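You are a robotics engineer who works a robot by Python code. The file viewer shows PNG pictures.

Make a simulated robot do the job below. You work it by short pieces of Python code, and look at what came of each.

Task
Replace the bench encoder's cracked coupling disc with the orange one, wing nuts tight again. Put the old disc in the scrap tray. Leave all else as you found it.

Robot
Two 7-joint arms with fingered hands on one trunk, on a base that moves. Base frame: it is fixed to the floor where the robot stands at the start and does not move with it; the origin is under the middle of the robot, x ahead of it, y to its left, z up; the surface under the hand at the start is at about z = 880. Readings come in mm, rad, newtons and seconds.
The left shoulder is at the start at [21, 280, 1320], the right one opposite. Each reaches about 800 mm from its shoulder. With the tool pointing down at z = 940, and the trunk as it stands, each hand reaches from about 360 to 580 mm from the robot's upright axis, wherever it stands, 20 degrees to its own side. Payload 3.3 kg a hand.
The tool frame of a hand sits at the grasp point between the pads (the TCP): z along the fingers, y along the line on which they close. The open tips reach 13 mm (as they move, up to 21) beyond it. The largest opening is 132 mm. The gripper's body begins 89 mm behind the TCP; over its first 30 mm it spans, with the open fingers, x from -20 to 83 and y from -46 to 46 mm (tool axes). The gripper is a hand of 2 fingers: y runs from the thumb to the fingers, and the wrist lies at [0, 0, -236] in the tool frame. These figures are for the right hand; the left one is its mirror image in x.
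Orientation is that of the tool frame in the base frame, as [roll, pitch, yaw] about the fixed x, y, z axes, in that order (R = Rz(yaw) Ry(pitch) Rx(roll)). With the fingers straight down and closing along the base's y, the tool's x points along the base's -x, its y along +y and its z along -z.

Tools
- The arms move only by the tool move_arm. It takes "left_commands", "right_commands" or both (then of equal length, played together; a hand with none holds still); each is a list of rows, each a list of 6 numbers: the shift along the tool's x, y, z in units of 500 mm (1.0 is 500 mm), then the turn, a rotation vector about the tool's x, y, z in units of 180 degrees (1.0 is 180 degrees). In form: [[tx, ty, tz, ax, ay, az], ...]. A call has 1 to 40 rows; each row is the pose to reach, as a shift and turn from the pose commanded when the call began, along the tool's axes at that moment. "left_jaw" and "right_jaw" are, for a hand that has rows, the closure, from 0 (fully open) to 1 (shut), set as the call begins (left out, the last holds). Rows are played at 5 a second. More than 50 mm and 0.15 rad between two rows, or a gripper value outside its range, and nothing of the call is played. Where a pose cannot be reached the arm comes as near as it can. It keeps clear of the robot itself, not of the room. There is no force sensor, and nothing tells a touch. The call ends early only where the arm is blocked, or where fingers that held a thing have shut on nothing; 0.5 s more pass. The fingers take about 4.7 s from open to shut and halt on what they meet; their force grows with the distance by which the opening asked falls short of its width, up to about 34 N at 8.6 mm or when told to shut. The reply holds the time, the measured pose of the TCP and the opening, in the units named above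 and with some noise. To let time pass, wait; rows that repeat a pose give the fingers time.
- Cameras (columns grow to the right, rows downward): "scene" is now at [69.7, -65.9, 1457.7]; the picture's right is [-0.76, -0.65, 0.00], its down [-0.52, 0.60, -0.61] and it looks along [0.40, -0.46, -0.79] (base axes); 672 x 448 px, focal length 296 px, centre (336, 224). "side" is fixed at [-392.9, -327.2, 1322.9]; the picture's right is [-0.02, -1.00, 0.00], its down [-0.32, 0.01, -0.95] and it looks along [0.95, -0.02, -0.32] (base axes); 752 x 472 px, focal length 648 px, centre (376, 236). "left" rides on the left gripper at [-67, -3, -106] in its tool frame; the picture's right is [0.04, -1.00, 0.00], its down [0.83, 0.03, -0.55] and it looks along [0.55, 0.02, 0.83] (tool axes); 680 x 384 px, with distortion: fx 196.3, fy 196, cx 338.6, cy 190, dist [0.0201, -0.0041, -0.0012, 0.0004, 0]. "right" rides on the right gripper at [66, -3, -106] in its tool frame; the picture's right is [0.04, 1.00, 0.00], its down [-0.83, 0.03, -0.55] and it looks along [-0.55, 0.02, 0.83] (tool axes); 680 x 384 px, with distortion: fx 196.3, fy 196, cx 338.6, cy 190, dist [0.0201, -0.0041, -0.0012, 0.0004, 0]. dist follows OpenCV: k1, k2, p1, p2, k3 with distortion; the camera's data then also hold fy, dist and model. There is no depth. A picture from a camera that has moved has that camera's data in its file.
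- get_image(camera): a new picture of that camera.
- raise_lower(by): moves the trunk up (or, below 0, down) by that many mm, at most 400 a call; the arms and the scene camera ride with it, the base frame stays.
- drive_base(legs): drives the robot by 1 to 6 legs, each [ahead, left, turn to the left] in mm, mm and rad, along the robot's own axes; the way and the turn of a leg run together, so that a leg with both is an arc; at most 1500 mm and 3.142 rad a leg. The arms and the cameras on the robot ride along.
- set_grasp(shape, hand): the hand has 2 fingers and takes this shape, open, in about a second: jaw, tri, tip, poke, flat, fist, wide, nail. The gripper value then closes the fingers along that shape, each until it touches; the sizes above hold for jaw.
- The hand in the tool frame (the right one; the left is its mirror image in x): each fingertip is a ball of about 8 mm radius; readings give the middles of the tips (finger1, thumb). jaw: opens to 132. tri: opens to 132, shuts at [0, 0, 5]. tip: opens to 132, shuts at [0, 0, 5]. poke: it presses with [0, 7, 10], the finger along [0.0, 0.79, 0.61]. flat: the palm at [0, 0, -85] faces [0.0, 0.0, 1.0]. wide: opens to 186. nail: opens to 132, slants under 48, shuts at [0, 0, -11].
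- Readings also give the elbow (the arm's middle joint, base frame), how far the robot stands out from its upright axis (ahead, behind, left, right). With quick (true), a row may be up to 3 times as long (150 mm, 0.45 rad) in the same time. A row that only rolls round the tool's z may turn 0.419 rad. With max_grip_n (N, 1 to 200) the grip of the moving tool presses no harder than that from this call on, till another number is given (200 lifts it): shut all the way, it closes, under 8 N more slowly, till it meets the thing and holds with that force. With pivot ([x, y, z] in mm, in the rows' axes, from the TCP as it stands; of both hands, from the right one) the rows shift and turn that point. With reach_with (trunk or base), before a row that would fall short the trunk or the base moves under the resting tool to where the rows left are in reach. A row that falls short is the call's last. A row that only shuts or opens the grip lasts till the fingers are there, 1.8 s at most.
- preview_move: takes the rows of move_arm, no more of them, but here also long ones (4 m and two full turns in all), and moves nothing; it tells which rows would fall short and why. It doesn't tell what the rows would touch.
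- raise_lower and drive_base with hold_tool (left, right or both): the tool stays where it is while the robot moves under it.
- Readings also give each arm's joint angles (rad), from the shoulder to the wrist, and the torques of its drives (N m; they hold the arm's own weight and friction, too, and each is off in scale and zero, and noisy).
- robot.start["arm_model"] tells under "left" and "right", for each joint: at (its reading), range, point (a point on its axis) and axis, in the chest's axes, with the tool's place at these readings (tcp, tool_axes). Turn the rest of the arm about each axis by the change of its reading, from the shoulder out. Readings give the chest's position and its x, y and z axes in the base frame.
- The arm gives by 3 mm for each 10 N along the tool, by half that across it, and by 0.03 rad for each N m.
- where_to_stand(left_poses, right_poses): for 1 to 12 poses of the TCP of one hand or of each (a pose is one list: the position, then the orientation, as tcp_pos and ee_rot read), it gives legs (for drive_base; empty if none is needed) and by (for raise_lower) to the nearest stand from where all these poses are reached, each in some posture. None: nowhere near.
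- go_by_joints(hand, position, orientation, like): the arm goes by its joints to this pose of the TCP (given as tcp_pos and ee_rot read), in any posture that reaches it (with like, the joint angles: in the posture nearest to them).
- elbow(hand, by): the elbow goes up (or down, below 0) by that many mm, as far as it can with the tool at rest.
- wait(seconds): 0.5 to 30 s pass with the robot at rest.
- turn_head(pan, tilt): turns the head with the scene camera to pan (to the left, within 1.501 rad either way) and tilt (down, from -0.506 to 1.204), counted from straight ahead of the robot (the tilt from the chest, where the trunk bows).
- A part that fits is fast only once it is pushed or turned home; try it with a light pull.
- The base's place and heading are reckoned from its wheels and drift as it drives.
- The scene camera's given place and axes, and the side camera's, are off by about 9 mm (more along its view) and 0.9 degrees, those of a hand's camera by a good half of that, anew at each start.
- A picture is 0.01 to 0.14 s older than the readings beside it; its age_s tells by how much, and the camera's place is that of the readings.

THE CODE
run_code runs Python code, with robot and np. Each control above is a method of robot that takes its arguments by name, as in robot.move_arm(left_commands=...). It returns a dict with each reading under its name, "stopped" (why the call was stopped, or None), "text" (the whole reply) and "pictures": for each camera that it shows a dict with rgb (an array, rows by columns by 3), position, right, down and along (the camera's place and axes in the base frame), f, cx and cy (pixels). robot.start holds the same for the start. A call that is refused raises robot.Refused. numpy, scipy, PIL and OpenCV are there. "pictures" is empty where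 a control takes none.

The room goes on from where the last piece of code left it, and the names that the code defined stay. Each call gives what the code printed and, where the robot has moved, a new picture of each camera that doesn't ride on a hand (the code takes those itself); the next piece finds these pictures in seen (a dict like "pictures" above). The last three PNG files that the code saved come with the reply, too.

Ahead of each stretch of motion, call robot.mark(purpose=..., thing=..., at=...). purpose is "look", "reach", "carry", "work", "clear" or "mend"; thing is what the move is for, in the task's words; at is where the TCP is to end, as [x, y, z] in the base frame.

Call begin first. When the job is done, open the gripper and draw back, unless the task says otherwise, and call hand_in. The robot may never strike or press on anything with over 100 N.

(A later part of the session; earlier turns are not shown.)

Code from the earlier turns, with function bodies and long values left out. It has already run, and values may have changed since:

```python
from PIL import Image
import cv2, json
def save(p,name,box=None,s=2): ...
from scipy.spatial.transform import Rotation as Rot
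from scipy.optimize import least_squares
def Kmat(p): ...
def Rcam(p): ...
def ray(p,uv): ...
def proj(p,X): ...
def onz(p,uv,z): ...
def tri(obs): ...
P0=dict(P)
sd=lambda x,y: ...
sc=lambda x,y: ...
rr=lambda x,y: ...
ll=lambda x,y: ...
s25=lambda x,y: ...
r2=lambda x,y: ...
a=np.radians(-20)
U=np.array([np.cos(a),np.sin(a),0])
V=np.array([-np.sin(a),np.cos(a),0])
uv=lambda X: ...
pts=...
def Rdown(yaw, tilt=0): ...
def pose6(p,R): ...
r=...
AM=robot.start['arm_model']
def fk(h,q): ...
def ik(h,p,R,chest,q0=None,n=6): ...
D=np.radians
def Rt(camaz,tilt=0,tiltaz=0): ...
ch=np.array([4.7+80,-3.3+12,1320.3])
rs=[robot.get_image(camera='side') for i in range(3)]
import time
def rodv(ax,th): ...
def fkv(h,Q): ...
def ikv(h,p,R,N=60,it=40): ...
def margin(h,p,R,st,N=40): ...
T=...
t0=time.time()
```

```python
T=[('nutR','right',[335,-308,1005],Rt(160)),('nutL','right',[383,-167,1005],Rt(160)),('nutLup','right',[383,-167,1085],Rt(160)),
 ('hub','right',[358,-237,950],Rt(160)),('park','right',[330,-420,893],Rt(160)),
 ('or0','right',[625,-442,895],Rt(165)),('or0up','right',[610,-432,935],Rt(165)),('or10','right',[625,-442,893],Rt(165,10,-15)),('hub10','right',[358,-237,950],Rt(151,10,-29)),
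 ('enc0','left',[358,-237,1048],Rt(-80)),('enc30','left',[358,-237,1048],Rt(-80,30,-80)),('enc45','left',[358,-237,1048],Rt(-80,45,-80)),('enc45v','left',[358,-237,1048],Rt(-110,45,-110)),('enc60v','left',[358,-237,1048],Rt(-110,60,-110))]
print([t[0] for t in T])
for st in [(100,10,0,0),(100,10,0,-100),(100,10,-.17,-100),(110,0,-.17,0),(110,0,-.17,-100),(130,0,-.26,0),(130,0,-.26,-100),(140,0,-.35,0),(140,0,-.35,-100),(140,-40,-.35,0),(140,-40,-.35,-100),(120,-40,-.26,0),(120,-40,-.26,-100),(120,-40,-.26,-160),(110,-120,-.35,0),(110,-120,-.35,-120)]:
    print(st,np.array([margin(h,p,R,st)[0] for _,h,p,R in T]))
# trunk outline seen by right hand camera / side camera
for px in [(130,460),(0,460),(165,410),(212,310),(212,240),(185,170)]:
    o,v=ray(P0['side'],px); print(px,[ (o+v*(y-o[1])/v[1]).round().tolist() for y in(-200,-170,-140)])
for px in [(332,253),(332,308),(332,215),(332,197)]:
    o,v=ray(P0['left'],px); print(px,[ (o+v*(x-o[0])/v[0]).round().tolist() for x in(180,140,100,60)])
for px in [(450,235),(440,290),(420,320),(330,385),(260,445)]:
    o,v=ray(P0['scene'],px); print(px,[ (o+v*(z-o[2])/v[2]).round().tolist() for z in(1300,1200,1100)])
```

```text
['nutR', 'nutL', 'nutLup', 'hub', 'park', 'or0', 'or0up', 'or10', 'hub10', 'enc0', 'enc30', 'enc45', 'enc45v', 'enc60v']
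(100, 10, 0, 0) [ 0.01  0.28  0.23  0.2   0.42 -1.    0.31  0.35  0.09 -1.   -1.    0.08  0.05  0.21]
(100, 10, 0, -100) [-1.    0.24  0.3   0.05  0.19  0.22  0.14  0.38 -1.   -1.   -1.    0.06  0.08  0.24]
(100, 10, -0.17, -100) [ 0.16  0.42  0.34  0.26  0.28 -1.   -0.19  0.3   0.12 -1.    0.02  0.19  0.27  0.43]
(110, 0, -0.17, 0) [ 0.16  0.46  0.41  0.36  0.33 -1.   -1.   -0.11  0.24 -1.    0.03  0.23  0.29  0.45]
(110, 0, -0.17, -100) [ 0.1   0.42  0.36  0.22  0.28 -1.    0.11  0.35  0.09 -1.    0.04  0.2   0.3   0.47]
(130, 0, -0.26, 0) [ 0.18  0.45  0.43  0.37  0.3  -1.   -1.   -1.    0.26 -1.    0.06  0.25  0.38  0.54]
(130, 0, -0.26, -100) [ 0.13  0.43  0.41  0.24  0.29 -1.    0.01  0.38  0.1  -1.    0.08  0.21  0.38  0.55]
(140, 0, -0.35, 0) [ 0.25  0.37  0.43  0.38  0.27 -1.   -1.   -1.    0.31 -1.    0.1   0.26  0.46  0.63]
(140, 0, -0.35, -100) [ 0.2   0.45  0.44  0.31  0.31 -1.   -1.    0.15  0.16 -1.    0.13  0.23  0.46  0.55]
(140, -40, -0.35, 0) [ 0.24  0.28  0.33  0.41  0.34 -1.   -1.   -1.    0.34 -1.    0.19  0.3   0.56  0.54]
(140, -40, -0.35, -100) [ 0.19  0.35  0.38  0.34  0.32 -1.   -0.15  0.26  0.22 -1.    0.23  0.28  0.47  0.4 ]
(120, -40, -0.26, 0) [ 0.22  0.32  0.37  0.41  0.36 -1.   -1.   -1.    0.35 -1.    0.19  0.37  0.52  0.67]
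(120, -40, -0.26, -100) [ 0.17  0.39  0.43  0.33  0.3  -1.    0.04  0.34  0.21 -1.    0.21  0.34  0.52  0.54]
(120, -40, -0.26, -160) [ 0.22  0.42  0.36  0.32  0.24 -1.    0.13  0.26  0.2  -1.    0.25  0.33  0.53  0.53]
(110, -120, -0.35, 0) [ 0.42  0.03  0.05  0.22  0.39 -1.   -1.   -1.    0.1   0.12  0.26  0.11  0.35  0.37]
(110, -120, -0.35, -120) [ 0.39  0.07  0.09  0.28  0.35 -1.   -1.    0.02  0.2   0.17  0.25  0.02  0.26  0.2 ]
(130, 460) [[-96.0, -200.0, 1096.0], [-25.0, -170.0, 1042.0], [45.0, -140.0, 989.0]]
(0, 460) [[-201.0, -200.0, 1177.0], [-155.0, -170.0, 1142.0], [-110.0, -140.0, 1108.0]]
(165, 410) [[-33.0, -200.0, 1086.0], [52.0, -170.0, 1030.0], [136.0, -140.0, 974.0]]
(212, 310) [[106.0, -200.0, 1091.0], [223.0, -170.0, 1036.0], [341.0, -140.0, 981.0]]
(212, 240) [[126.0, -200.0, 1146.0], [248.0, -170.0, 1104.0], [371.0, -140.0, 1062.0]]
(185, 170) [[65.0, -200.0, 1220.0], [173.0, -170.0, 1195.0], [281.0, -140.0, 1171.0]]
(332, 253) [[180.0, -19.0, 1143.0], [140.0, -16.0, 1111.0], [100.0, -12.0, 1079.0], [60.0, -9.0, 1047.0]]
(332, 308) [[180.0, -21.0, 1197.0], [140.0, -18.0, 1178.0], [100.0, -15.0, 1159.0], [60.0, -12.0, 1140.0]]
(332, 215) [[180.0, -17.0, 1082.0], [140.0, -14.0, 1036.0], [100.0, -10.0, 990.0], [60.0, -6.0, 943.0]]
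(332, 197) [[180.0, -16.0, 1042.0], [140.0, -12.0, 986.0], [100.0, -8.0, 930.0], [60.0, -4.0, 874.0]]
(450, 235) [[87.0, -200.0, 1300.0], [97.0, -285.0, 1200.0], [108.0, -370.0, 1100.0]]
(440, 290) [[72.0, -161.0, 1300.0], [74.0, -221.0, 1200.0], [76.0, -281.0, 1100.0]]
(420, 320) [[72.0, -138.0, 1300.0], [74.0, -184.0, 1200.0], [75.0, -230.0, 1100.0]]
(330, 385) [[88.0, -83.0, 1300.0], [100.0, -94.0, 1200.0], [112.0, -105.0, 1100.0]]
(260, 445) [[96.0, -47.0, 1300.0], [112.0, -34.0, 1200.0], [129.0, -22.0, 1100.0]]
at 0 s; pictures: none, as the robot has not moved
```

```python
T=[('nutR','right',[335,-308,1005],Rt(160)),('nutRup','right',[335,-308,1085],Rt(160)),('nutL','right',[383,-167,1005],Rt(160)),
 ('or15','right',[625,-442,893],Rt(165,15,-5)),('hub15','right',[358,-237,950],Rt(151,15,-19)),
 ('or20','right',[625,-442,893],Rt(165,20,-5)),('hub20','right',[358,-237,950],Rt(151,20,-19)),
 ('or25','right',[625,-442,893],Rt(165,25,-5)),('hub25','right',[358,-237,950],Rt(151,25,-19)),('hub25up','right',[358,-237,1030],Rt(151,25,-19)),
 ('enc45','left',[358,-237,1048],Rt(-80,45,-75)),('enc55','left',[358,-237,1048],Rt(-80,55,-75)),('enc65','left',[358,-237,1048],Rt(-80,65,-75))]
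print([t[0] for t in T])
for st in [(40,0,0,0),(60,5,0,0),(70,5,0,0),(80,10,0,0),(80,10,-.08,0),(90,10,-.08,0),(100,15,-.12,0),(70,5,0,-40),(80,10,-.08,-40),(90,10,-.1,-40),(90,10,-.1,-80),(70,10,-.1,-80)]:
    print(st,np.array([margin(h,p,R,st,80)[0] for _,h,p,R in T]))
S=robot.start
def cur(h,r=None):
    r=r or S
    return np.array(r[h+'_tcp_pos'],float),Rot.from_euler('xyz',r[h+'_ee_rot'])
def torows(p0,R0,poses):
    return [[float(x) for x in np.r_[R0.inv().apply(np.array(p,float)-p0)/500,(R0.inv()*R).as_rotvec()/np.pi]] for p,R in poses]
def pv(h,poses,st=(0,0,0,0)):
    Rb=Rot.from_euler('z',st[2]).inv()
    ps=[(Rb.apply(np.array(p,float)-[st[0],st[1],st[3]]),Rb*R) for p,R in poses]
    return robot.preview_move(**{h+'_commands':torows(*cur(h),ps)})['text']
st=(85,10,-.08,0)
print(pv('right',[([335,-308,1050],Rt(160)),([335,-308,1005],Rt(160)),([335,-308,1005],Rt(250)),([335,-308,1005],Rt(340)),([335,-308,1085],Rt(250)),([383,-167,1085],Rt(160)),([383,-167,1005],Rt(160)),([383,-167,1005],Rt(250)),([383,-167,1005],Rt(340))],st))
print(pv('right',[([358,-237,1050],Rt(160)),([358,-237,950],Rt(160,20,-20)),([358,-237,1030],Rt(160,20,-20)),([495,-535,930],Rt(170,20,-10)),([625,-442,893],Rt(175,20,-5))],st))
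print(pv('left',[([340,-170,1100],Rt(105,55,-75)),([358,-237,1048],Rt(105,55,-75))],st))
print(pv('left',[([340,-170,1100],Rt(-75,55,-75)),([358,-237,1048],Rt(-75,55,-75))],st))
```

```text
['nutR', 'nutRup', 'nutL', 'or15', 'hub15', 'or20', 'hub20', 'or25', 'hub25', 'hub25up', 'enc45', 'enc55', 'enc65']
(40, 0, 0, 0) [ 0.26  0.2   0.42 -0.2   0.26  0.25  0.21  0.44  0.17  0.    0.13  0.26  0.35]
(60, 5, 0, 0) [ 0.17  0.11  0.43  0.25  0.17  0.46  0.13  0.58  0.09 -1.    0.1   0.24  0.34]
(70, 5, 0, 0) [ 0.13  0.07  0.42  0.37  0.13  0.55  0.09  0.59  0.06 -1.    0.1   0.23  0.34]
(80, 10, 0, 0) [ 0.09  0.03  0.37  0.45  0.09  0.61  0.05  0.64  0.03 -1.    0.08  0.21  0.32]
(80, 10, -0.08, 0) [ 0.18  0.13  0.44  0.2   0.18  0.42  0.13  0.54  0.1  -1.    0.14  0.28  0.38]
(90, 10, -0.08, 0) [ 0.14  0.08  0.42  0.33  0.14  0.51  0.09  0.57  0.07 -1.    0.13  0.27  0.38]
(100, 15, -0.12, 0) [ 0.15  0.09  0.42  0.29  0.14  0.48  0.09  0.55  0.06 -1.    0.13  0.28  0.39]
(70, 5, 0, -40) [ 0.08  0.08  0.39  0.52  0.04  0.55 -1.    0.65 -1.   -1.    0.08  0.21  0.32]
(80, 10, -0.08, -40) [ 0.14  0.14  0.42  0.38  0.09  0.56  0.03  0.59 -1.   -1.    0.12  0.25  0.36]
(90, 10, -0.1, -40) [ 0.12  0.12  0.41  0.43  0.07  0.57  0.02  0.62 -1.   -1.    0.12  0.25  0.37]
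(90, 10, -0.1, -80) [ 0.11  0.17  0.4   0.43  0.    0.5  -1.    0.62 -1.   -1.    0.12  0.22  0.34]
(70, 10, -0.1, -80) [ 0.2   0.16  0.4   0.33  0.09  0.53  0.03  0.55 -1.   -1.    0.14  0.25  0.36]
right hand would fall short: row 6, 7, 8, 9 (row 6: joint 1, 2 at its end (1 is at the shoulder); short by 64.0 mm and 0.663 rad; another posture of the arm reaches the last pose; with reach_with the robot looks for a place from which the rows are in reach)
right fingertips at the last pose, as now bent (base frame): [[289.0, -223.0, 1001.0], [329.0, -81.0, 1001.0]]
right hand would fall short: row 2, 3, 4, 5 (row 2: joint 1, 2 at its end (1 is at the shoulder); short by 98.0 mm and 0.332 rad; another posture of the arm reaches the last pose; with reach_with the robot looks for a place from which the rows are in reach)
right fingertips at the last pose, as now bent (base frame): [[574.0, -333.0, 889.0], [573.0, -481.0, 889.0]]
every row is in reach
left fingertips at the last pose, as now bent (base frame): [[361.0, -202.0, 1047.0], [220.0, -252.0, 1047.0]]
every row is in reach
left fingertips at the last pose, as now bent (base frame): [[221.0, -252.0, 1047.0], [362.0, -202.0, 1047.0]]
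at 0 s; pictures: scene, side
```

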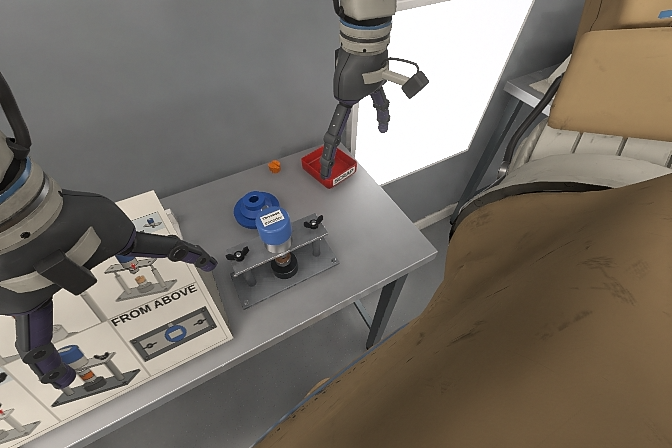

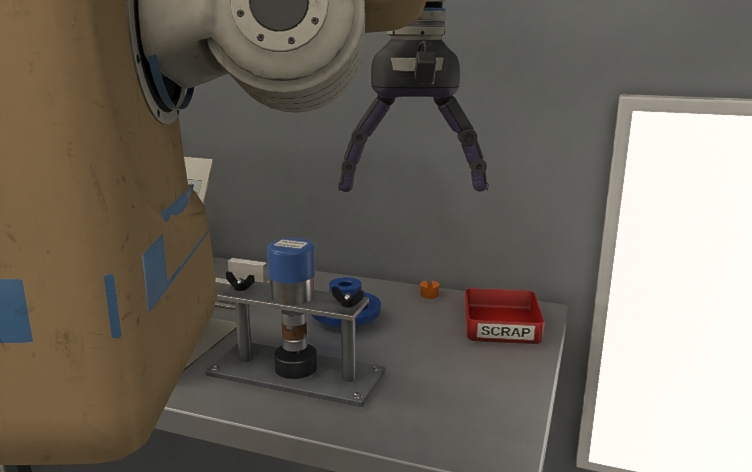

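```python
def sols(h,p,R,st,N=150):
    bx,by,hd,hh=st; Rb=Rot.from_euler('z',hd); c=np.array([4.7,-3.3,1320.3+hh])
    Q,pts=ikv(h,Rb.inv().apply(np.array(p,float)-[bx,by,0])-c,Rb.inv()*R,N)
    lo,hi=np.array(AM[h]['range']).T.copy(); lo[3]=0.4
    mg=np.minimum(Q-lo,hi-Q)[:,:6].min(1) if len(Q) else np.array([])
    return Q,mg,Rb.apply(pts[:,3]+c)+[bx,by,0] if len(Q) else None
T=[('nutR',[335,-308,1005],Rt(160)),('nutRup',[335,-308,1085],Rt(160)),('nutL',[383,-167,1005],Rt(160)),('nutLup',[383,-167,1095],Rt(160)),('park',[340,-420,895],Rt(160)),('hub0',[358,-237,950],Rt(160)),
 ('or',[625,-442,893],Rt(175,17,-5)),('hub',[358,-237,950],Rt(160,17,-20)),('hubup',[358,-237,1030],Rt(160,17,-20)),('tray',[495,-535,910],Rt(170,17,-10))]
for st in [(60,5,0,0),(60,5,0,50)]:
  print(st)
  for nm,p,R in T:
    Q,mg,el=sols('right',p,R,st)
    for br,mask in (('A',Q[:,1]<1.57),('B',Q[:,1]>1.57)):
        if mask.any():
            i=np.where(mask)[0][mg[mask].argmax()]; print(nm,br,Q[i],round(mg[i],2),el[i].round(), 'elbow z range',el[mask][:,2].min().round(),el[mask][:,2].max().round())
```

```text
(60, 5, 0, 0)
nutR A [ 1.9   0.9  -2.08  2.34 -1.25 -0.02  1.74] 0.17 [ 275. -488. 1375.] elbow z range 1333.0 1467.0
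nutR B [-0.98  2.39  0.66  2.35 -0.94 -0.    1.75] 0.17 [ 281. -461. 1429.] elbow z range 1391.0 1467.0
nutRup A [ 2.24  0.89 -2.11  2.4  -1.28  0.28  1.78] 0.11 [ 247. -487. 1437.] elbow z range 1401.0 1534.0
nutRup B [-0.89  2.25  1.02  2.4  -1.27  0.28  1.78] 0.11 [ 247. -487. 1438.] elbow z range 1401.0 1525.0
nutL A [ 1.93  0.31 -2.11  2.05 -1.04  0.12  2.02] 0.43 [ 353. -342. 1408.] elbow z range 1333.0 1476.0
nutLup A [ 2.22  0.33 -2.09  2.1  -1.02  0.39  2.06] 0.42 [ 315. -347. 1482.] elbow z range 1411.0 1544.0
park A [ 1.45  1.2  -1.98  1.93 -1.09 -0.22  1.04] 0.37 [ 209. -538. 1295.] elbow z range 1226.0 1375.0
park B [-1.14  2.36  0.13  1.98 -0.43 -0.07  1.26] 0.01 [ 282. -479. 1384.] elbow z range 1384.0 1399.0
hub0 A [ 1.79  0.53 -2.22  2.15 -1.01 -0.11  1.87] 0.34 [ 340. -404. 1364.] elbow z range 1282.0 1415.0
or A [ 0.8   0.19  0.32  0.76  0.05 -1.3  -1.91] 0.36 [ 304. -341. 1144.] elbow z range 1144.0 1275.0
hub A [ 1.73  0.34 -2.23  2.36 -1.22 -0.52  2.31] 0.15 [ 362. -352. 1351.] elbow z range 1308.0 1408.0
hubup A [ 2.21  0.23 -2.39  2.51 -0.91 -0.27  2.37] 0.0 [ 324. -323. 1478.] elbow z range 1478.0 1504.0
tray A [ 1.42  1.13 -1.9   1.31 -0.83 -0.06  0.38] 0.63 [ 227. -527. 1291.] elbow z range 1080.0 1352.0
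(60, 5, 0, 50)
nutR A [ 1.78  0.86 -2.18  2.25 -1.13 -0.17  1.67] 0.26 [ 288. -481. 1399.] elbow z range 1337.0 1468.0
nutR B [-1.1   2.51  0.5   2.27 -0.73 -0.13  1.71] 0.06 [ 308. -437. 1462.] elbow z range 1446.0 1472.0
nutRup A [ 1.99  0.91 -2.03  2.38 -1.3   0.09  1.76] 0.14 [ 267. -491. 1441.] elbow z range 1410.0 1545.0
nutRup B [-0.99  2.3   0.87  2.38 -1.13  0.09  1.77] 0.14 [ 266. -479. 1473.] elbow z range 1442.0 1542.0
nutL A [ 1.79  0.29 -2.16  1.97 -1.   -0.    1.97] 0.4 [ 364. -335. 1419.] elbow z range 1336.0 1479.0
nutLup A [ 2.07  0.31 -2.12  2.09 -1.01  0.24  2.06] 0.43 [ 337. -342. 1496.] elbow z range 1418.0 1560.0
park A [ 1.24  1.14 -1.91  1.79 -0.97 -0.27  0.95] 0.5 [ 217. -529. 1316.] elbow z range 1081.0 1370.0
hub0 A [ 1.59  0.54 -2.16  2.03 -1.03 -0.23  1.76] 0.41 [ 343. -406. 1361.] elbow z range 1282.0 1417.0
or A [ 0.92  0.23  0.34  0.34  0.09 -0.99 -1.97] -0.06 [ 322. -351. 1224.] elbow z range 1224.0 1244.0
hub A [ 1.58  0.34 -2.29  2.22 -1.14 -0.65  2.19] 0.27 [ 363. -352. 1357.] elbow z range 1080.0 1400.0
hubup A [ 2.02  0.19 -2.46  2.43 -0.91 -0.43  2.35] 0.08 [ 351. -312. 1478.] elbow z range 1390.0 1495.0
tray A [ 1.22  1.05 -1.81  1.17 -0.72 -0.05  0.33] 0.74 [ 237. -515. 1309.] elbow z range 1125.0 1350.0
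at 0 s; pictures: none, as the robot has not moved
```

```python
def pic(c,n=1):
    ps=[robot.get_image(camera=c)['pictures'][c] for i in range(n)]
    p=dict(ps[-1]); p['rgb']=np.mean([q['rgb'].astype(float) for q in ps],0).round().astype(np.uint8)
    for k in ('position','right','down','along'): p[k]=np.mean([q[k] for q in ps],0)
    p['sd']=np.std([q['position'] for q in ps],0)
    return p
PA={c:pic(c,4) for c in ['scene','side','left','right']}
print({c:(PA[c]['position'],PA[c]['sd']) for c in PA})
robot.mark(purpose='reach',thing='bench encoder',at=[346,-380,1157])
S=robot.drive_base(legs=[[55,5,0]])
print(S['text'])
PB={c:pic(c,4) for c in ['scene','side','left','right']}
print(pv('left',[([400,20,1165],Rt(-75,55,-75)),([345,-190,1082],Rt(-75,55,-75)),([358,-237,1048],Rt(-75,55,-75)),([358,-237,1125],Rt(-75,55,-75)),([370,0,1160],Rt(-75,55,-75))]))
for p in ([400,20,1165],[358,-237,1048],[358,-237,1125],[370,0,1160]):
    print(margin('left',p,Rt(-75,55,-75),(55,5,0,0),100))
```

```text
{'scene': (array([  69.7,  -65.9, 1457.7]), array([0., 0., 0.])), 'side': (array([-392.9, -327.2, 1322.9]), array([0., 0., 0.])), 'left': (array([ 349.1,  -33. , 1277.5]), array([0., 0., 0.])), 'right': (array([ 225.1, -387.3, 1261.5]), array([0., 0., 0.]))}
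time_s: 1.2
left_tcp_pos: [332.3, -26.9, 1173.4]
left_ee_rot: [3.139, 0.003, 3.14]
left_width: 131.9
left_shape: jaw
left_fingertips: [[-0.5, 73.7, 4.7], [0.6, -74.9, 5.3]]
left_joint angles: [2.196, -0.248, -1.592, 1.527, -1.408, 0.604, -1.325]
left_joint torques: [8.98, 5.08, 3.97, -3.01, 0.11, -0.04, 0.09]
left_elbow: [299.3, 190.4, 1478.4]
right_tcp_pos: [340.6, -379.7, 1157.2]
right_ee_rot: [3.141, 0.003, 3.141]
right_width: 132.0
right_shape: jaw
right_fingertips: [[-0.3, 74.5, 4.8], [-0.3, -74.1, 5.6]]
right_joint angles: [-0.269, 2.323, 0.422, 2.227, -1.114, 0.576, 1.065]
right_joint torques: [6.57, 6.11, 4.21, -3.44, 0.15, 0.0, -0.07]
right_elbow: [156.1, -479.9, 1513.1]
trunk travel left (down, up): [-601.0, 160.0]
robot x, y, heading: [57.8, 2.0, 0.0]
stands out: [369.0, 295.0, 340.0, 564.0]
chest position: [57.2, 1.7, 1318.8]
chest axes: [[1.0, -0.0001, -0.0055], [0.0001, 1.0, 0.0025], [0.0055, -0.0025, 1.0]]
head pan, tilt: [-0.86, 0.911]
every row is in reach
left fingertips at the last pose, as now bent (base frame): [[303.0, -20.0, 1157.0], [447.0, 18.0, 1157.0]]
(np.float64(0.25174187094114364), array([ 1.18,  0.61, -0.9 ,  2.26, -1.16, -0.18,  0.14]), array([[255.1 , 432.02, -79.39],
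       [290.18, 205.28, -19.59]]))
(np.float64(0.23904466830720836), array([ 1.11, -0.16, -1.51,  1.57, -0.6 , -0.6 , -0.16]), array([[ 271.32,  207.78, -121.7 ],
       [ 248.2 ,  -51.7 , -136.61]]))
(np.float64(0.20784754984602355), array([ 1.45, -0.19, -1.52,  1.66, -0.73, -0.5 ,  0.24]), array([[294.89, 199.16, -30.52],
       [248.17, -51.72, -59.59]]))
(np.float64(0.1517250019742944), array([ 1.1 ,  0.48, -0.82,  2.36, -1.31, -0.29,  0.27]), array([[ 263.94,  399.97, -102.51],
       [ 260.16,  185.28,  -24.59]]))
at 1 s; pictures: scene, side
```

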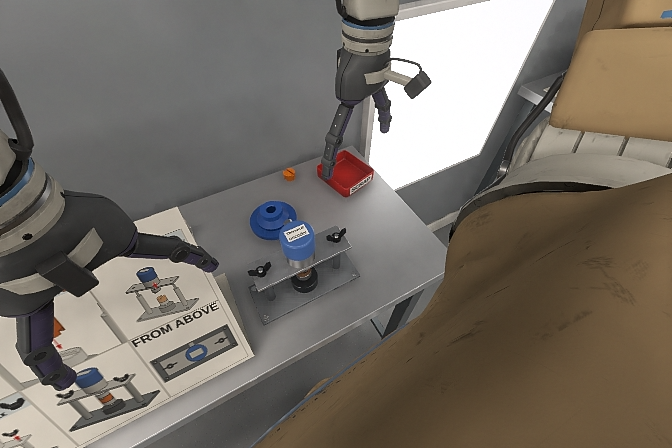

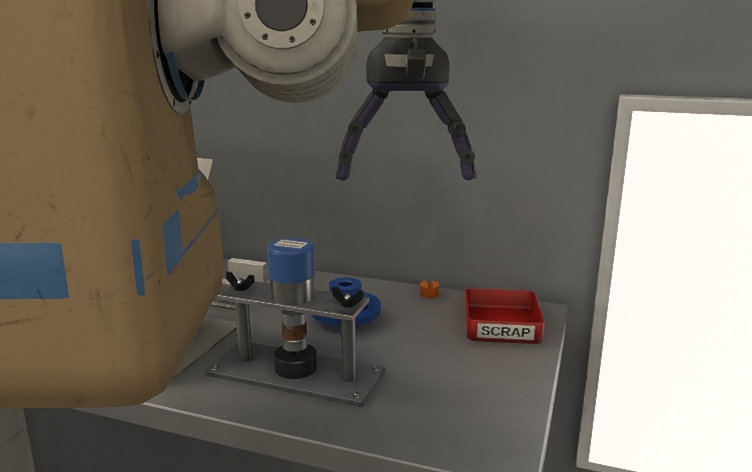

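```python
from scipy.spatial.transform import Slerp
CMD={h:cur(h) for h in('left','right')}
CMD['left']=(CMD['left'][0],Rt(180)); CMD['right']=(CMD['right'][0],Rt(180))
LOG=[]
def path(h,wps,v=30,w=0.12,ease=True,rnd=0):
    """poses along the waypoints; v mm a row, w rad a row at the most"""
    P_=[CMD[h]]+[(np.array(p,float),R) for p,R in wps]
    L=[max(np.linalg.norm(b[0]-a_[0])/v,(b[1]*a_[1].inv()).magnitude()/w,1e-6) for a_,b in zip(P_,P_[1:])]
    c=np.r_[0,np.cumsum(L)]; tot=c[-1]
    if ease and tot>1.5:
        n=int(np.ceil(tot+1.0)); st=np.ones(n); st[0]=st[-1]=0.5
    else: n=max(1,int(np.ceil(tot-1e-6))); st=np.ones(n)
    s=np.cumsum(st); s=np.minimum(s*tot/s[-1],tot)
    pos=lambda x: np.array([np.interp(x,c,[q[0][k] for q in P_]) for k in range(3)])
    sl=Slerp(c,Rot.concatenate([q[1] for q in P_]))
    out=[]
    for x in s:
        d=min(rnd,x,tot-x)
        out.append((np.mean([pos(x+e) for e in np.linspace(-d,d,7)],0),sl(x)))
    return out
def brief(r,hs=('right',)):
    for h in hs:
        p,R=cur(h,r); c=CMD[h]
        print(f"t={r['time_s']} {h} p={p} dp={p-c[0]} drot(deg)={np.degrees((R*c[1].inv()).as_rotvec())} w={r[h+'_width']} tips={r[h+'_fingertips']}\n   q={r[h+'_joint angles']} tq={r[h+'_joint torques']} chest z={r['chest position'][2]} stop={r['stopped']}".replace('\n [',' ['))
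def play(right=None,left=None,rj=None,lj=None,show=True,**kw):
    global S
    n=max(len(right or []),len(left or [])); args=dict(kw); hs=[]
    for h,ps,j in(('right',right,rj),('left',left,lj)):
        if ps:
            ps=list(ps)+[ps[-1]]*(n-len(ps)); args[h+'_commands']=torows(*CMD[h],ps); hs.append((h,ps))
            if j is not None: args[h+'_jaw']=float(j)
    S=robot.move_arm(**args)
    for h,ps in hs: CMD[h]=(np.array(ps[-1][0],float),ps[-1][1])
    LOG.append((dict(CMD),{k:v for k,v in S.items() if k!='pictures'}))
    extra=[l for l in S['text'].split('\n') if l.split(':')[0] not in S]
    if extra: print('NOTE',extra)
    if S['stopped']: print('STOPPED',S['stopped'])
    if show: brief(S,[h for h,_ in hs])
    return S
def jw(w): return float(np.clip(1-w/132,0,1))
def hold(h,n=1): return [CMD[h]]*n
RL=Rt(-75,55,-75)
robot.mark(purpose='reach',thing='bench encoder',at=[400,20,1165])
play(left=path('left',[([400,20,1165],RL)],w=0.14),lj=jw(80))
robot.mark(purpose='reach',thing='right wing nut',at=[335,-308,1005])
S=robot.go_by_joints(hand='right',position=[333,-314,1125],orientation=pose6([0,0,0],Rt(160))[3:],like=[2.3,0.85,-2.2,2.38,-1.2,0.4,1.8])
CMD['right']=(np.array([333.,-314,1125]),Rt(160)); brief(S,('right','left')); print(S['text'][:200])
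PC={c:pic(c,3) for c in ['scene','side','left','right']}
save(PC['left'],'left.png');save(PC['right'],'right.png')
```

```text
t=5.4 left p=[ 403.2   23.8 1164.1] dp=[ 3.2  3.8 -0.9] drot(deg)=[-0.03  0.11 -0.46] w=80.0 tips=[[0.4, 47.5, 5.3], [0.0, -48.4, 5.0]]
   q=[1.492, 0.742, -1.344, 2.274, -0.798, -0.133, 0.168] tq=[10.45, -0.17, 5.58, -0.06, 1.34, -0.2, 0.06] chest z=1320.5 stop=None
Traceback (most recent call last):
  File "code11", line 47, in <module>
    S=robot.go_by_joints(hand='right',position=[333,-314,1125],orientation=pose6([0,0,0],Rt(160))[3:],like=[2.3,0.85,-2.2,2.38,-1.2,0.4,1.8])
Refused: it found no way there; nothing moved
at 5 s; pictures: scene, side
```

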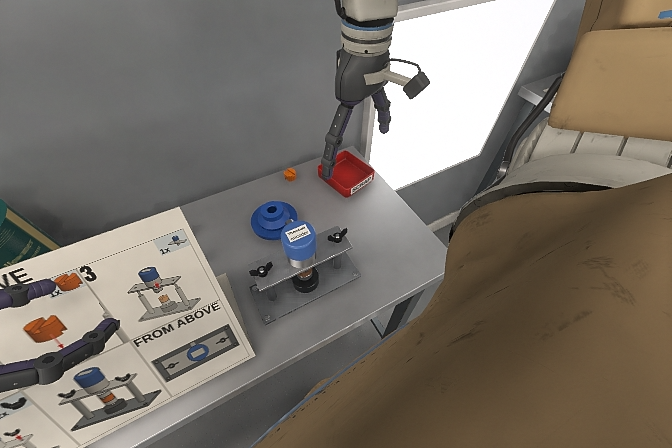

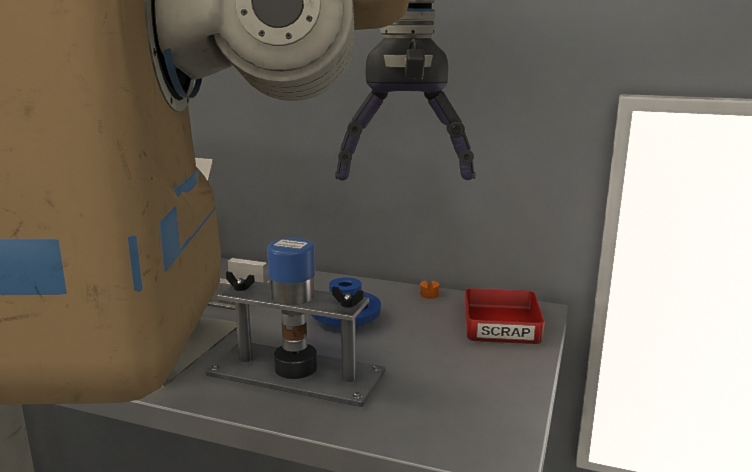

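```python
print(S['text'])
ch=np.array(S['chest position'])
def jpath(q0,q1,h='right'):
    for s in np.linspace(0,1,9):
        p,R,j=fk(h,np.array(q0)*(1-s)+np.array(q1)*s); print('  ',(p+ch).round(),R[:,2],(j[3]+ch).round())
def best(p,R,br):
    Q,mg,el=sols('right',p,R,(55,5,0,0)); m=(Q[:,1]<1.57) if br=='A' else (Q[:,1]>1.57)
    i=np.where(m)[0][mg[m].argmax()]; return Q[i],mg[i]
q0=S['right_joint angles']
for p in ([333,-314,1125],[335,-340,1060]):
    q,m=best(p,Rt(160),'A'); print(p,q,m); jpath(q0,q)
qb,_=best([320,-400,1030],Rt(160),'B'); qa,_=best([320,-440,940],Rt(160),'A'); print(qb,qa); jpath(qb,qa)
print(pv('right',[([335,-308,1050],Rt(160)),([335,-308,1005],Rt(160)),([335,-308,1005],Rt(250)),([335,-308,1005],Rt(340)),([335,-308,1040],Rt(340)),([310,-420,1020],Rt(340)),([310,-430,895],Rt(340)),([310,-420,1050],Rt(280)),([358,-237,1110],Rt(220)),([383,-167,1085],Rt(160)),([383,-167,1005],Rt(160))]))
```

```text
time_s: 5.4
left_tcp_pos: [403.2, 23.8, 1164.1]
left_ee_rot: [3.138, -0.96, -1.314]
left_width: 80.0
left_shape: jaw
left_fingertips: [[0.4, 47.5, 5.3], [0.0, -48.4, 5.0]]
left_joint angles: [1.492, 0.742, -1.344, 2.274, -0.798, -0.133, 0.168]
left_joint torques: [10.45, -0.17, 5.58, -0.06, 1.34, -0.2, 0.06]
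left_elbow: [309.2, 459.1, 1308.0]
right_tcp_pos: [344.5, -380.3, 1156.5]
right_ee_rot: [3.141, -0.001, 3.141]
right_width: 132.0
right_shape: jaw
right_fingertips: [[-0.3, 74.5, 4.8], [-0.3, -74.1, 5.6]]
right_joint angles: [-0.276, 2.321, 0.419, 2.222, -1.114, 0.571, 1.056]
right_joint torques: [6.68, 5.74, 4.07, -3.29, 0.07, -0.02, -0.06]
right_elbow: [157.6, -479.2, 1513.3]
left joints allow a turn about the tool's z of: [3.142, -2.793]
trunk travel left (down, up): [-601.0, 160.0]
robot x, y, heading: [57.7, 1.9, 0.0]
stands out: [412.0, 295.0, 521.0, 562.0]
chest position: [59.7, 3.9, 1320.5]
chest axes: [[1.0, -0.0001, -0.0077], [0.0001, 1.0, 0.0006], [0.0077, -0.0006, 1.0]]
head pan, tilt: [-0.86, 0.911]
[333, -314, 1125] [ 2.56  0.81 -2.37  2.37 -1.12  0.44  1.74] 0.14390063495094152
   [ 342. -378. 1162.] [ 0.01 -0.   -1.  ] [ 157. -478. 1515.]
   [ 324. -411. 1159.] [ 0.1   0.14 -0.99] [  91. -519. 1481.]
   [ 316. -398. 1137.] [ 0.16  0.32 -0.93] [  59. -547. 1424.]
   [ 320. -350. 1118.] [ 0.17  0.5  -0.85] [  66. -563. 1365.]
   [ 325. -288. 1111.] [ 0.1   0.62 -0.78] [ 105. -565. 1327.]
   [ 322. -238. 1111.] [-0.01  0.62 -0.78] [ 159. -554. 1324.]
   [ 316. -220. 1108.] [-0.09  0.51 -0.86] [ 206. -533. 1357.]
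   [ 319. -245. 1106.] [-0.09  0.29 -0.95] [ 227. -505. 1419.]
   [ 333. -312. 1125.] [ 0.  0. -1.] [ 211. -471. 1491.]
[335, -340, 1060] [ 2.19  1.   -2.17  2.34 -1.3   0.19  1.62] 0.16813074782673443
   [ 342. -378. 1162.] [ 0.01 -0.   -1.  ] [ 157. -478. 1515.]
   [ 324. -422. 1155.] [ 0.09  0.08 -0.99] [  98. -515. 1486.]
   [ 310. -427. 1129.] [ 0.14  0.21 -0.97] [  64. -542. 1438.]
   [ 307. -399. 1097.] [ 0.15  0.34 -0.93] [  60. -559. 1384.]
   [ 311. -353. 1073.] [ 0.11  0.44 -0.89] [  83. -565. 1340.]
   [ 315. -308. 1059.] [ 0.04  0.48 -0.88] [ 126. -562. 1318.]
   [ 317. -283. 1051.] [-0.02  0.41 -0.91] [ 174. -549. 1324.]
   [ 322. -292. 1048.] [-0.04  0.25 -0.97] [ 213. -530. 1359.]
   [ 335. -338. 1060.] [ 0.  0. -1.] [ 230. -505. 1413.]
[-0.67  2.07  0.43  2.29 -1.1   0.1   1.36] [ 1.75 -0.06  2.15  2.07  0.99 -0.1   1.57]
   [ 320. -398. 1030.] [ 0.  0. -1.] [ 189. -524. 1424.]
   [ 474. -308. 1208.] [ 0.61  0.4  -0.68] [ 127. -553. 1392.]
   [ 472. -303. 1489.] [0.83 0.55 0.09] [  95. -565. 1333.]
   [ 283. -390. 1700.] [0.45 0.41 0.79] [ 104. -559. 1265.]
   [  16. -528. 1699.] [-0.25  0.07  0.96] [ 152. -534. 1212.]
   [-155. -650. 1484.] [-0.81 -0.27  0.52] [ 224. -490. 1193.]
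   [-121. -688. 1188.] [-0.87 -0.44 -0.22] [ 299. -431. 1217.]
   [  83. -612.  979.] [-0.49 -0.33 -0.81] [ 353. -359. 1278.]
   [ 320. -438.  940.] [ 0.  0. -1.] [ 366. -279. 1359.]
right hand would fall short: row 10, 11 (row 10: joint 1, 2, 5 at its end (1 is at the shoulder); short by 50.0 mm and 0.646 rad; another posture of the arm reaches the last pose; with reach_with the robot looks for a place from which the rows are in reach)
right fingertips at the last pose, as now bent (base frame): [[407.0, -96.0, 1002.0], [357.0, -235.0, 1002.0]]
at 5 s; pictures: scene, side
```

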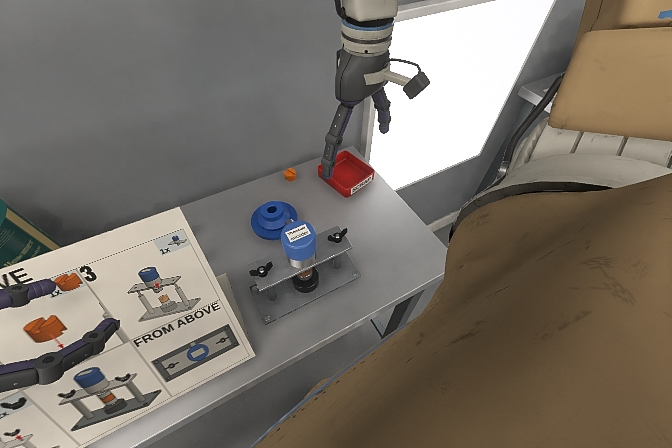

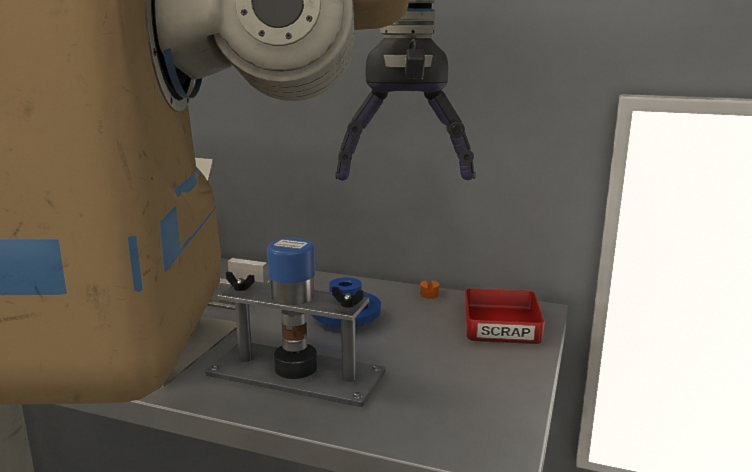

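```python
def best(p,R,br):
    Q,mg,el=sols('right',p,R,(55,5,0,0)); m=((Q[:,1]<1.57)&(Q[:,2]<0)) if br=='A' else (Q[:,1]>1.57)
    i=np.where(m)[0][mg[m].argmax()]; return Q[i],mg[i]
for p in ([383,-167,1130],[370,-320,1125],[345,-390,1080]):
    q,m=best(p,Rt(160),'A'); print(p,q,m); jpath(q0,q)
```

```text
[383, -167, 1130] [ 2.3   0.34 -2.07  2.06 -1.05  0.5   2.03] 0.41674402291700385
   [ 342. -378. 1162.] [ 0.01 -0.   -1.  ] [ 157. -478. 1515.]
   [ 338. -399. 1157.] [ 0.12  0.21 -0.97] [  97. -527. 1467.]
   [ 344. -373. 1139.] [ 0.19  0.44 -0.88] [  77. -557. 1396.]
   [ 360. -309. 1128.] [ 0.18  0.64 -0.74] [ 102. -565. 1329.]
   [ 370. -227. 1133.] [ 0.06  0.76 -0.64] [ 162. -552. 1292.]
   [ 362. -152. 1142.] [-0.1   0.76 -0.65] [ 234. -519. 1297.]
   [ 346. -109. 1139.] [-0.21  0.61 -0.76] [ 291. -471. 1345.]
   [ 347. -113. 1125.] [-0.18  0.35 -0.92] [ 315. -412. 1420.]
   [ 383. -165. 1130.] [ 0.  0. -1.] [ 295. -347. 1501.]
[370, -320, 1125] [ 2.44  0.8  -2.29  2.19 -1.2   0.44  1.61] 0.261218714320699
   [ 342. -378. 1162.] [ 0.01 -0.   -1.  ] [ 157. -478. 1515.]
   [ 328. -415. 1160.] [ 0.1   0.13 -0.99] [  94. -519. 1481.]
   [ 321. -408. 1137.] [ 0.16  0.31 -0.94] [  62. -547. 1424.]
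   [ 327. -367. 1115.] [ 0.17  0.49 -0.86] [  69. -563. 1365.]
   [ 337. -309. 1103.] [ 0.11  0.6  -0.79] [ 107. -564. 1325.]
   [ 341. -258. 1100.] [-0.    0.62 -0.79] [ 161. -553. 1318.]
   [ 342. -236. 1099.] [-0.08  0.51 -0.86] [ 211. -532. 1348.]
   [ 351. -256. 1101.] [-0.08  0.29 -0.95] [ 238. -502. 1406.]
   [ 370. -318. 1125.] [ 0.  0. -1.] [ 231. -467. 1478.]
[345, -390, 1080] [ 2.44  1.06 -2.43  2.22 -1.29  0.27  1.37] 0.14006415162789
   [ 342. -378. 1162.] [ 0.01 -0.   -1.  ] [ 157. -478. 1515.]
   [ 325. -428. 1160.] [ 0.1   0.08 -0.99] [  93. -514. 1488.]
   [ 310. -437. 1135.] [ 0.15  0.21 -0.97] [  55. -541. 1439.]
   [ 308. -412. 1103.] [ 0.17  0.35 -0.92] [  49. -558. 1385.]
   [ 315. -369. 1078.] [ 0.13  0.46 -0.88] [  73. -565. 1341.]
   [ 323. -328. 1064.] [ 0.06  0.49 -0.87] [ 115. -564. 1323.]
   [ 328. -311. 1058.] [-0.01  0.42 -0.91] [ 159. -554. 1335.]
   [ 335. -330. 1060.] [-0.03  0.25 -0.97] [ 189. -538. 1373.]
   [ 345. -388. 1080.] [ 0.  0. -1.] [ 194. -519. 1429.]
at 5 s; pictures: none, as the robot has not moved
```

```python
robot.mark(purpose='reach',thing='right wing nut',at=[335,-308,1005])
for p in ([365,-335,1120],[385,-350,1115],[370,-400,1095]):
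    q,m=best(p,Rt(160),'A')
    try:
        S=robot.go_by_joints(hand='right',position=p,orientation=pose6([0,0,0],Rt(160))[3:],like=[float(x) for x in q])
        CMD['right']=(np.array(p,float),Rt(160)); print('went',p); break
    except robot.Refused as e: print(p,e)
brief(S,('right','left')); print(S['text'][:200])
PC={c:pic(c,3) for c in ['scene','side','left','right']}
save(PC['left'],'left.png');save(PC['right'],'right.png')
```

```text
[365, -335, 1120] it found no way there; nothing moved
[385, -350, 1115] it found no way there; nothing moved
went [370, -400, 1095]
t=10.5 right p=[ 368.5 -400.4 1095.3] dp=[-1.5 -0.4  0.3] drot(deg)=[ 0.07  0.1  -0.03] w=132.0 tips=[[-0.3, 74.5, 4.8], [-0.3, -74.1, 5.6]]
   q=[2.477, 1.016, -2.438, 2.1, -1.304, 0.34, 1.283] tq=[8.24, -5.86, 5.02, -2.08, 0.04, -0.01, 0.0] chest z=1318.6 stop=None
t=10.5 left p=[ 402.9   22.3 1164.3] dp=[ 2.9  2.3 -0.7] drot(deg)=[ 0.07 -0.04  0.19] w=80.0 tips=[[0.4, 47.5, 5.3], [0.0, -48.4, 5.0]]
   q=[1.513, 0.742, -1.367, 2.278, -0.785, -0.14, 0.182] tq=[10.37, -0.57, 5.49, -0.64, 1.39, -0.22, 0.04] chest z=1318.6 stop=None
time_s: 10.5
left_tcp_pos: [402.9, 22.3, 1164.3]
left_ee_rot: [-3.14, -0.959, -1.307]
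left_width: 80.0
left_shape: jaw
left_fingertips: [[0.4, 47.5, 5.3], [0.0, -48.4, 5.0]]
left_joint angles: [1.513,
at 11 s; pictures: scene, side, left.png, right.png
```

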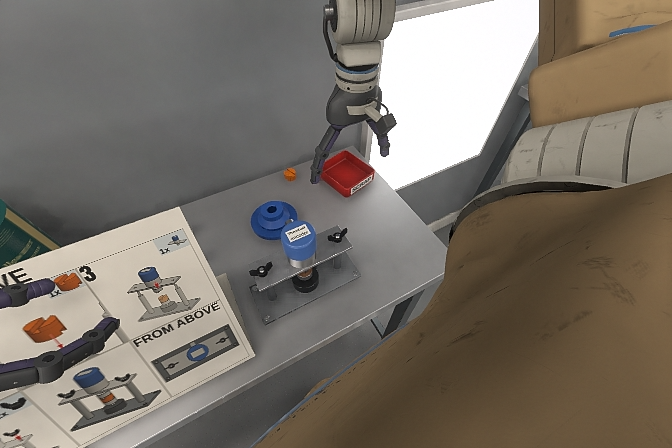

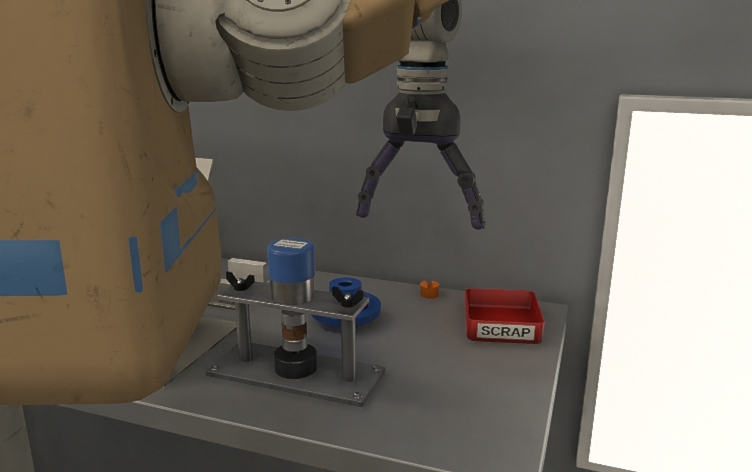

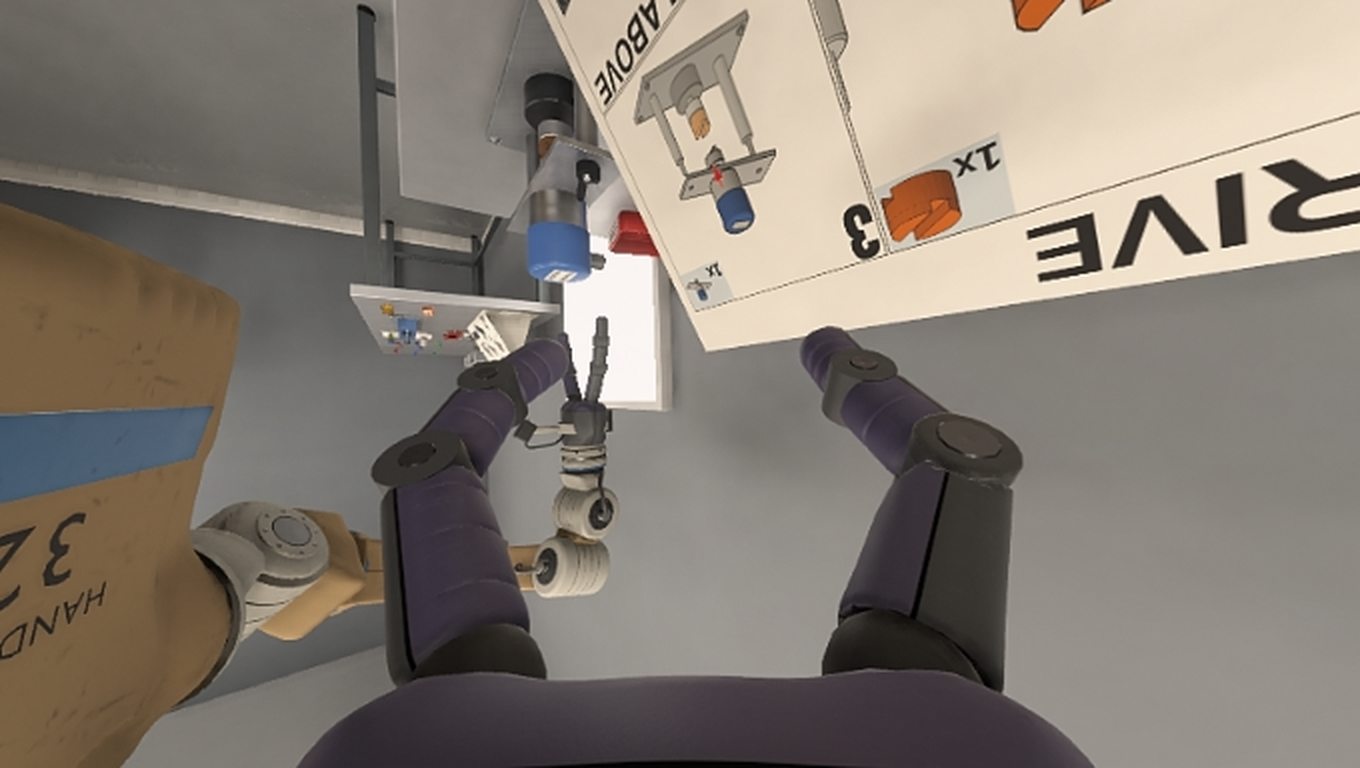

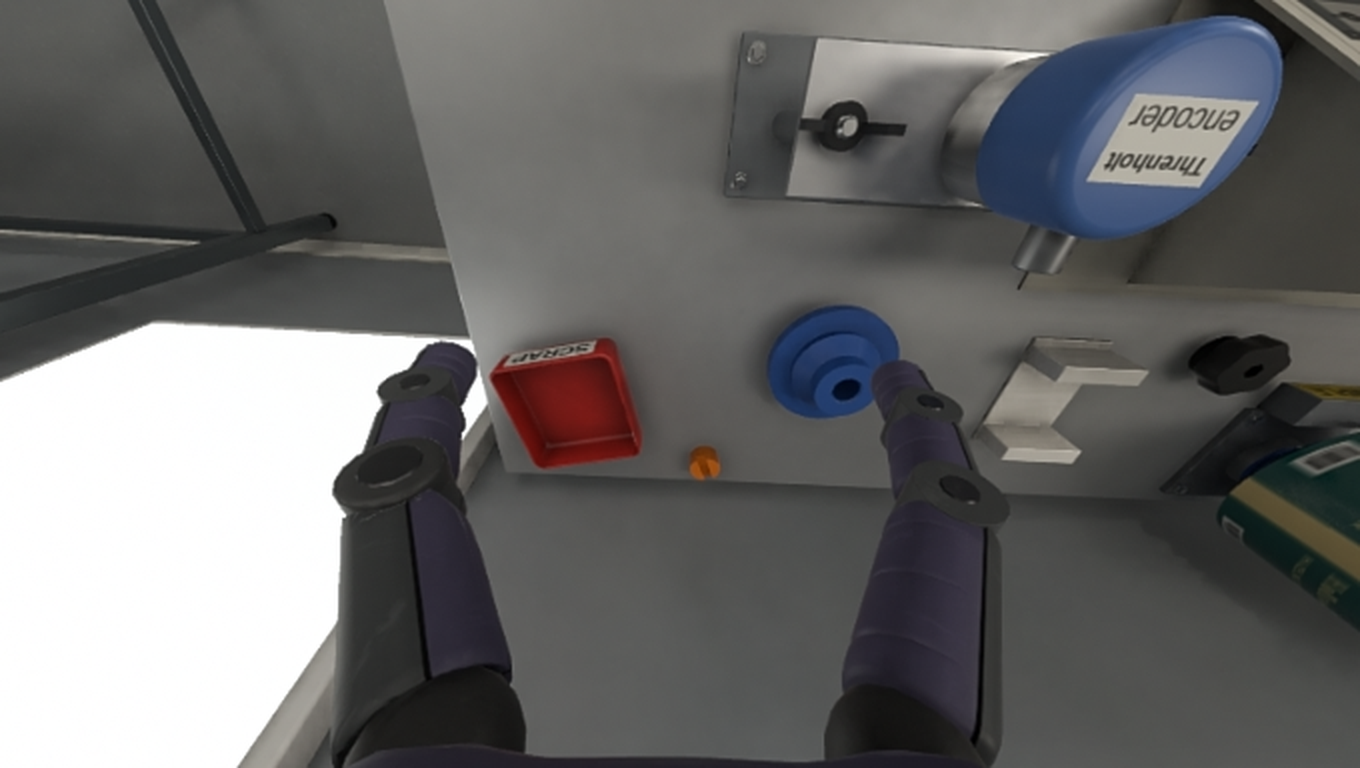

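```python
def crop(p,box,s,grid=0,marks=None,gamma=1.0):
    a=p['rgb'] if isinstance(p,dict) else p
    a=(255*(a/255.)**gamma).astype(np.uint8)
    im=Image.fromarray(a).crop(box); im=np.array(im.resize((int(im.width*s),int(im.height*s)),Image.BICUBIC))
    f=lambda x,y:(int(round((x-box[0])*s)),int(round((y-box[1])*s)))
    if grid:
        for x in range(-(-box[0]//grid)*grid,box[2],grid):
            X=f(x,0)[0]; cv2.line(im,(X,0),(X,8),(255,255,0),1); cv2.putText(im,str(x),(X+2,18),0,.4,(255,255,0),1)
        for y in range(-(-box[1]//grid)*grid,box[3],grid):
            Y=f(0,y)[1]; cv2.line(im,(0,Y),(8,Y),(255,255,0),1); cv2.putText(im,str(y),(10,Y+4),0,.4,(255,255,0),1)
    if marks is not None:
        for m in marks: cv2.circle(im,f(*m),1,(0,255,0),-1)
    return im
def hs(ims,name):
    H=max(i.shape[0] for i in ims); Image.fromarray(np.hstack([np.pad(i,((0,H-i.shape[0]),(0,4),(0,0))) for i in ims])).save(name)
hs([crop(PA['side'],(325,60,505,200),7,20)],'a.png')
hs([crop(PC['right'],(350,0,650,150),5,20,gamma=.7)],'b.png')
hs([crop(PC['left'],(220,20,400,150),7,20,gamma=.8)],'c.png')
for uvp in [(415/2,455/2),(965/2,440/2),(485/2,373/2),(865/2,364/2)]:
    o,v=ray(PC['left'],uvp); p,R=cur('left'); o=R.inv().apply(o-p); v=R.inv().apply(v); print(o+v*(-10-o[0])/v[0])
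for uvp in [(390/2,465/2),(958/2,487/2),(413/2,383/2),(929/2,401/2)]:
    o,v=ray(PC['right'],uvp); p,R=cur('right'); o=R.inv().apply(o-p); v=R.inv().apply(v); print(o+v*(10-o[0])/v[0])
```

```text
[-10.    55.72 -43.55]
[-10.   -60.58 -43.67]
[-10.    54.19 -10.71]
[-10.   -52.32 -12.71]
[ 10.   -51.05 -53.55]
[ 10.    54.15 -55.03]
[ 10.   -61.33 -27.22]
[ 10.    63.64 -27.55]
at 11 s; pictures: a.png, b.png, c.png
```

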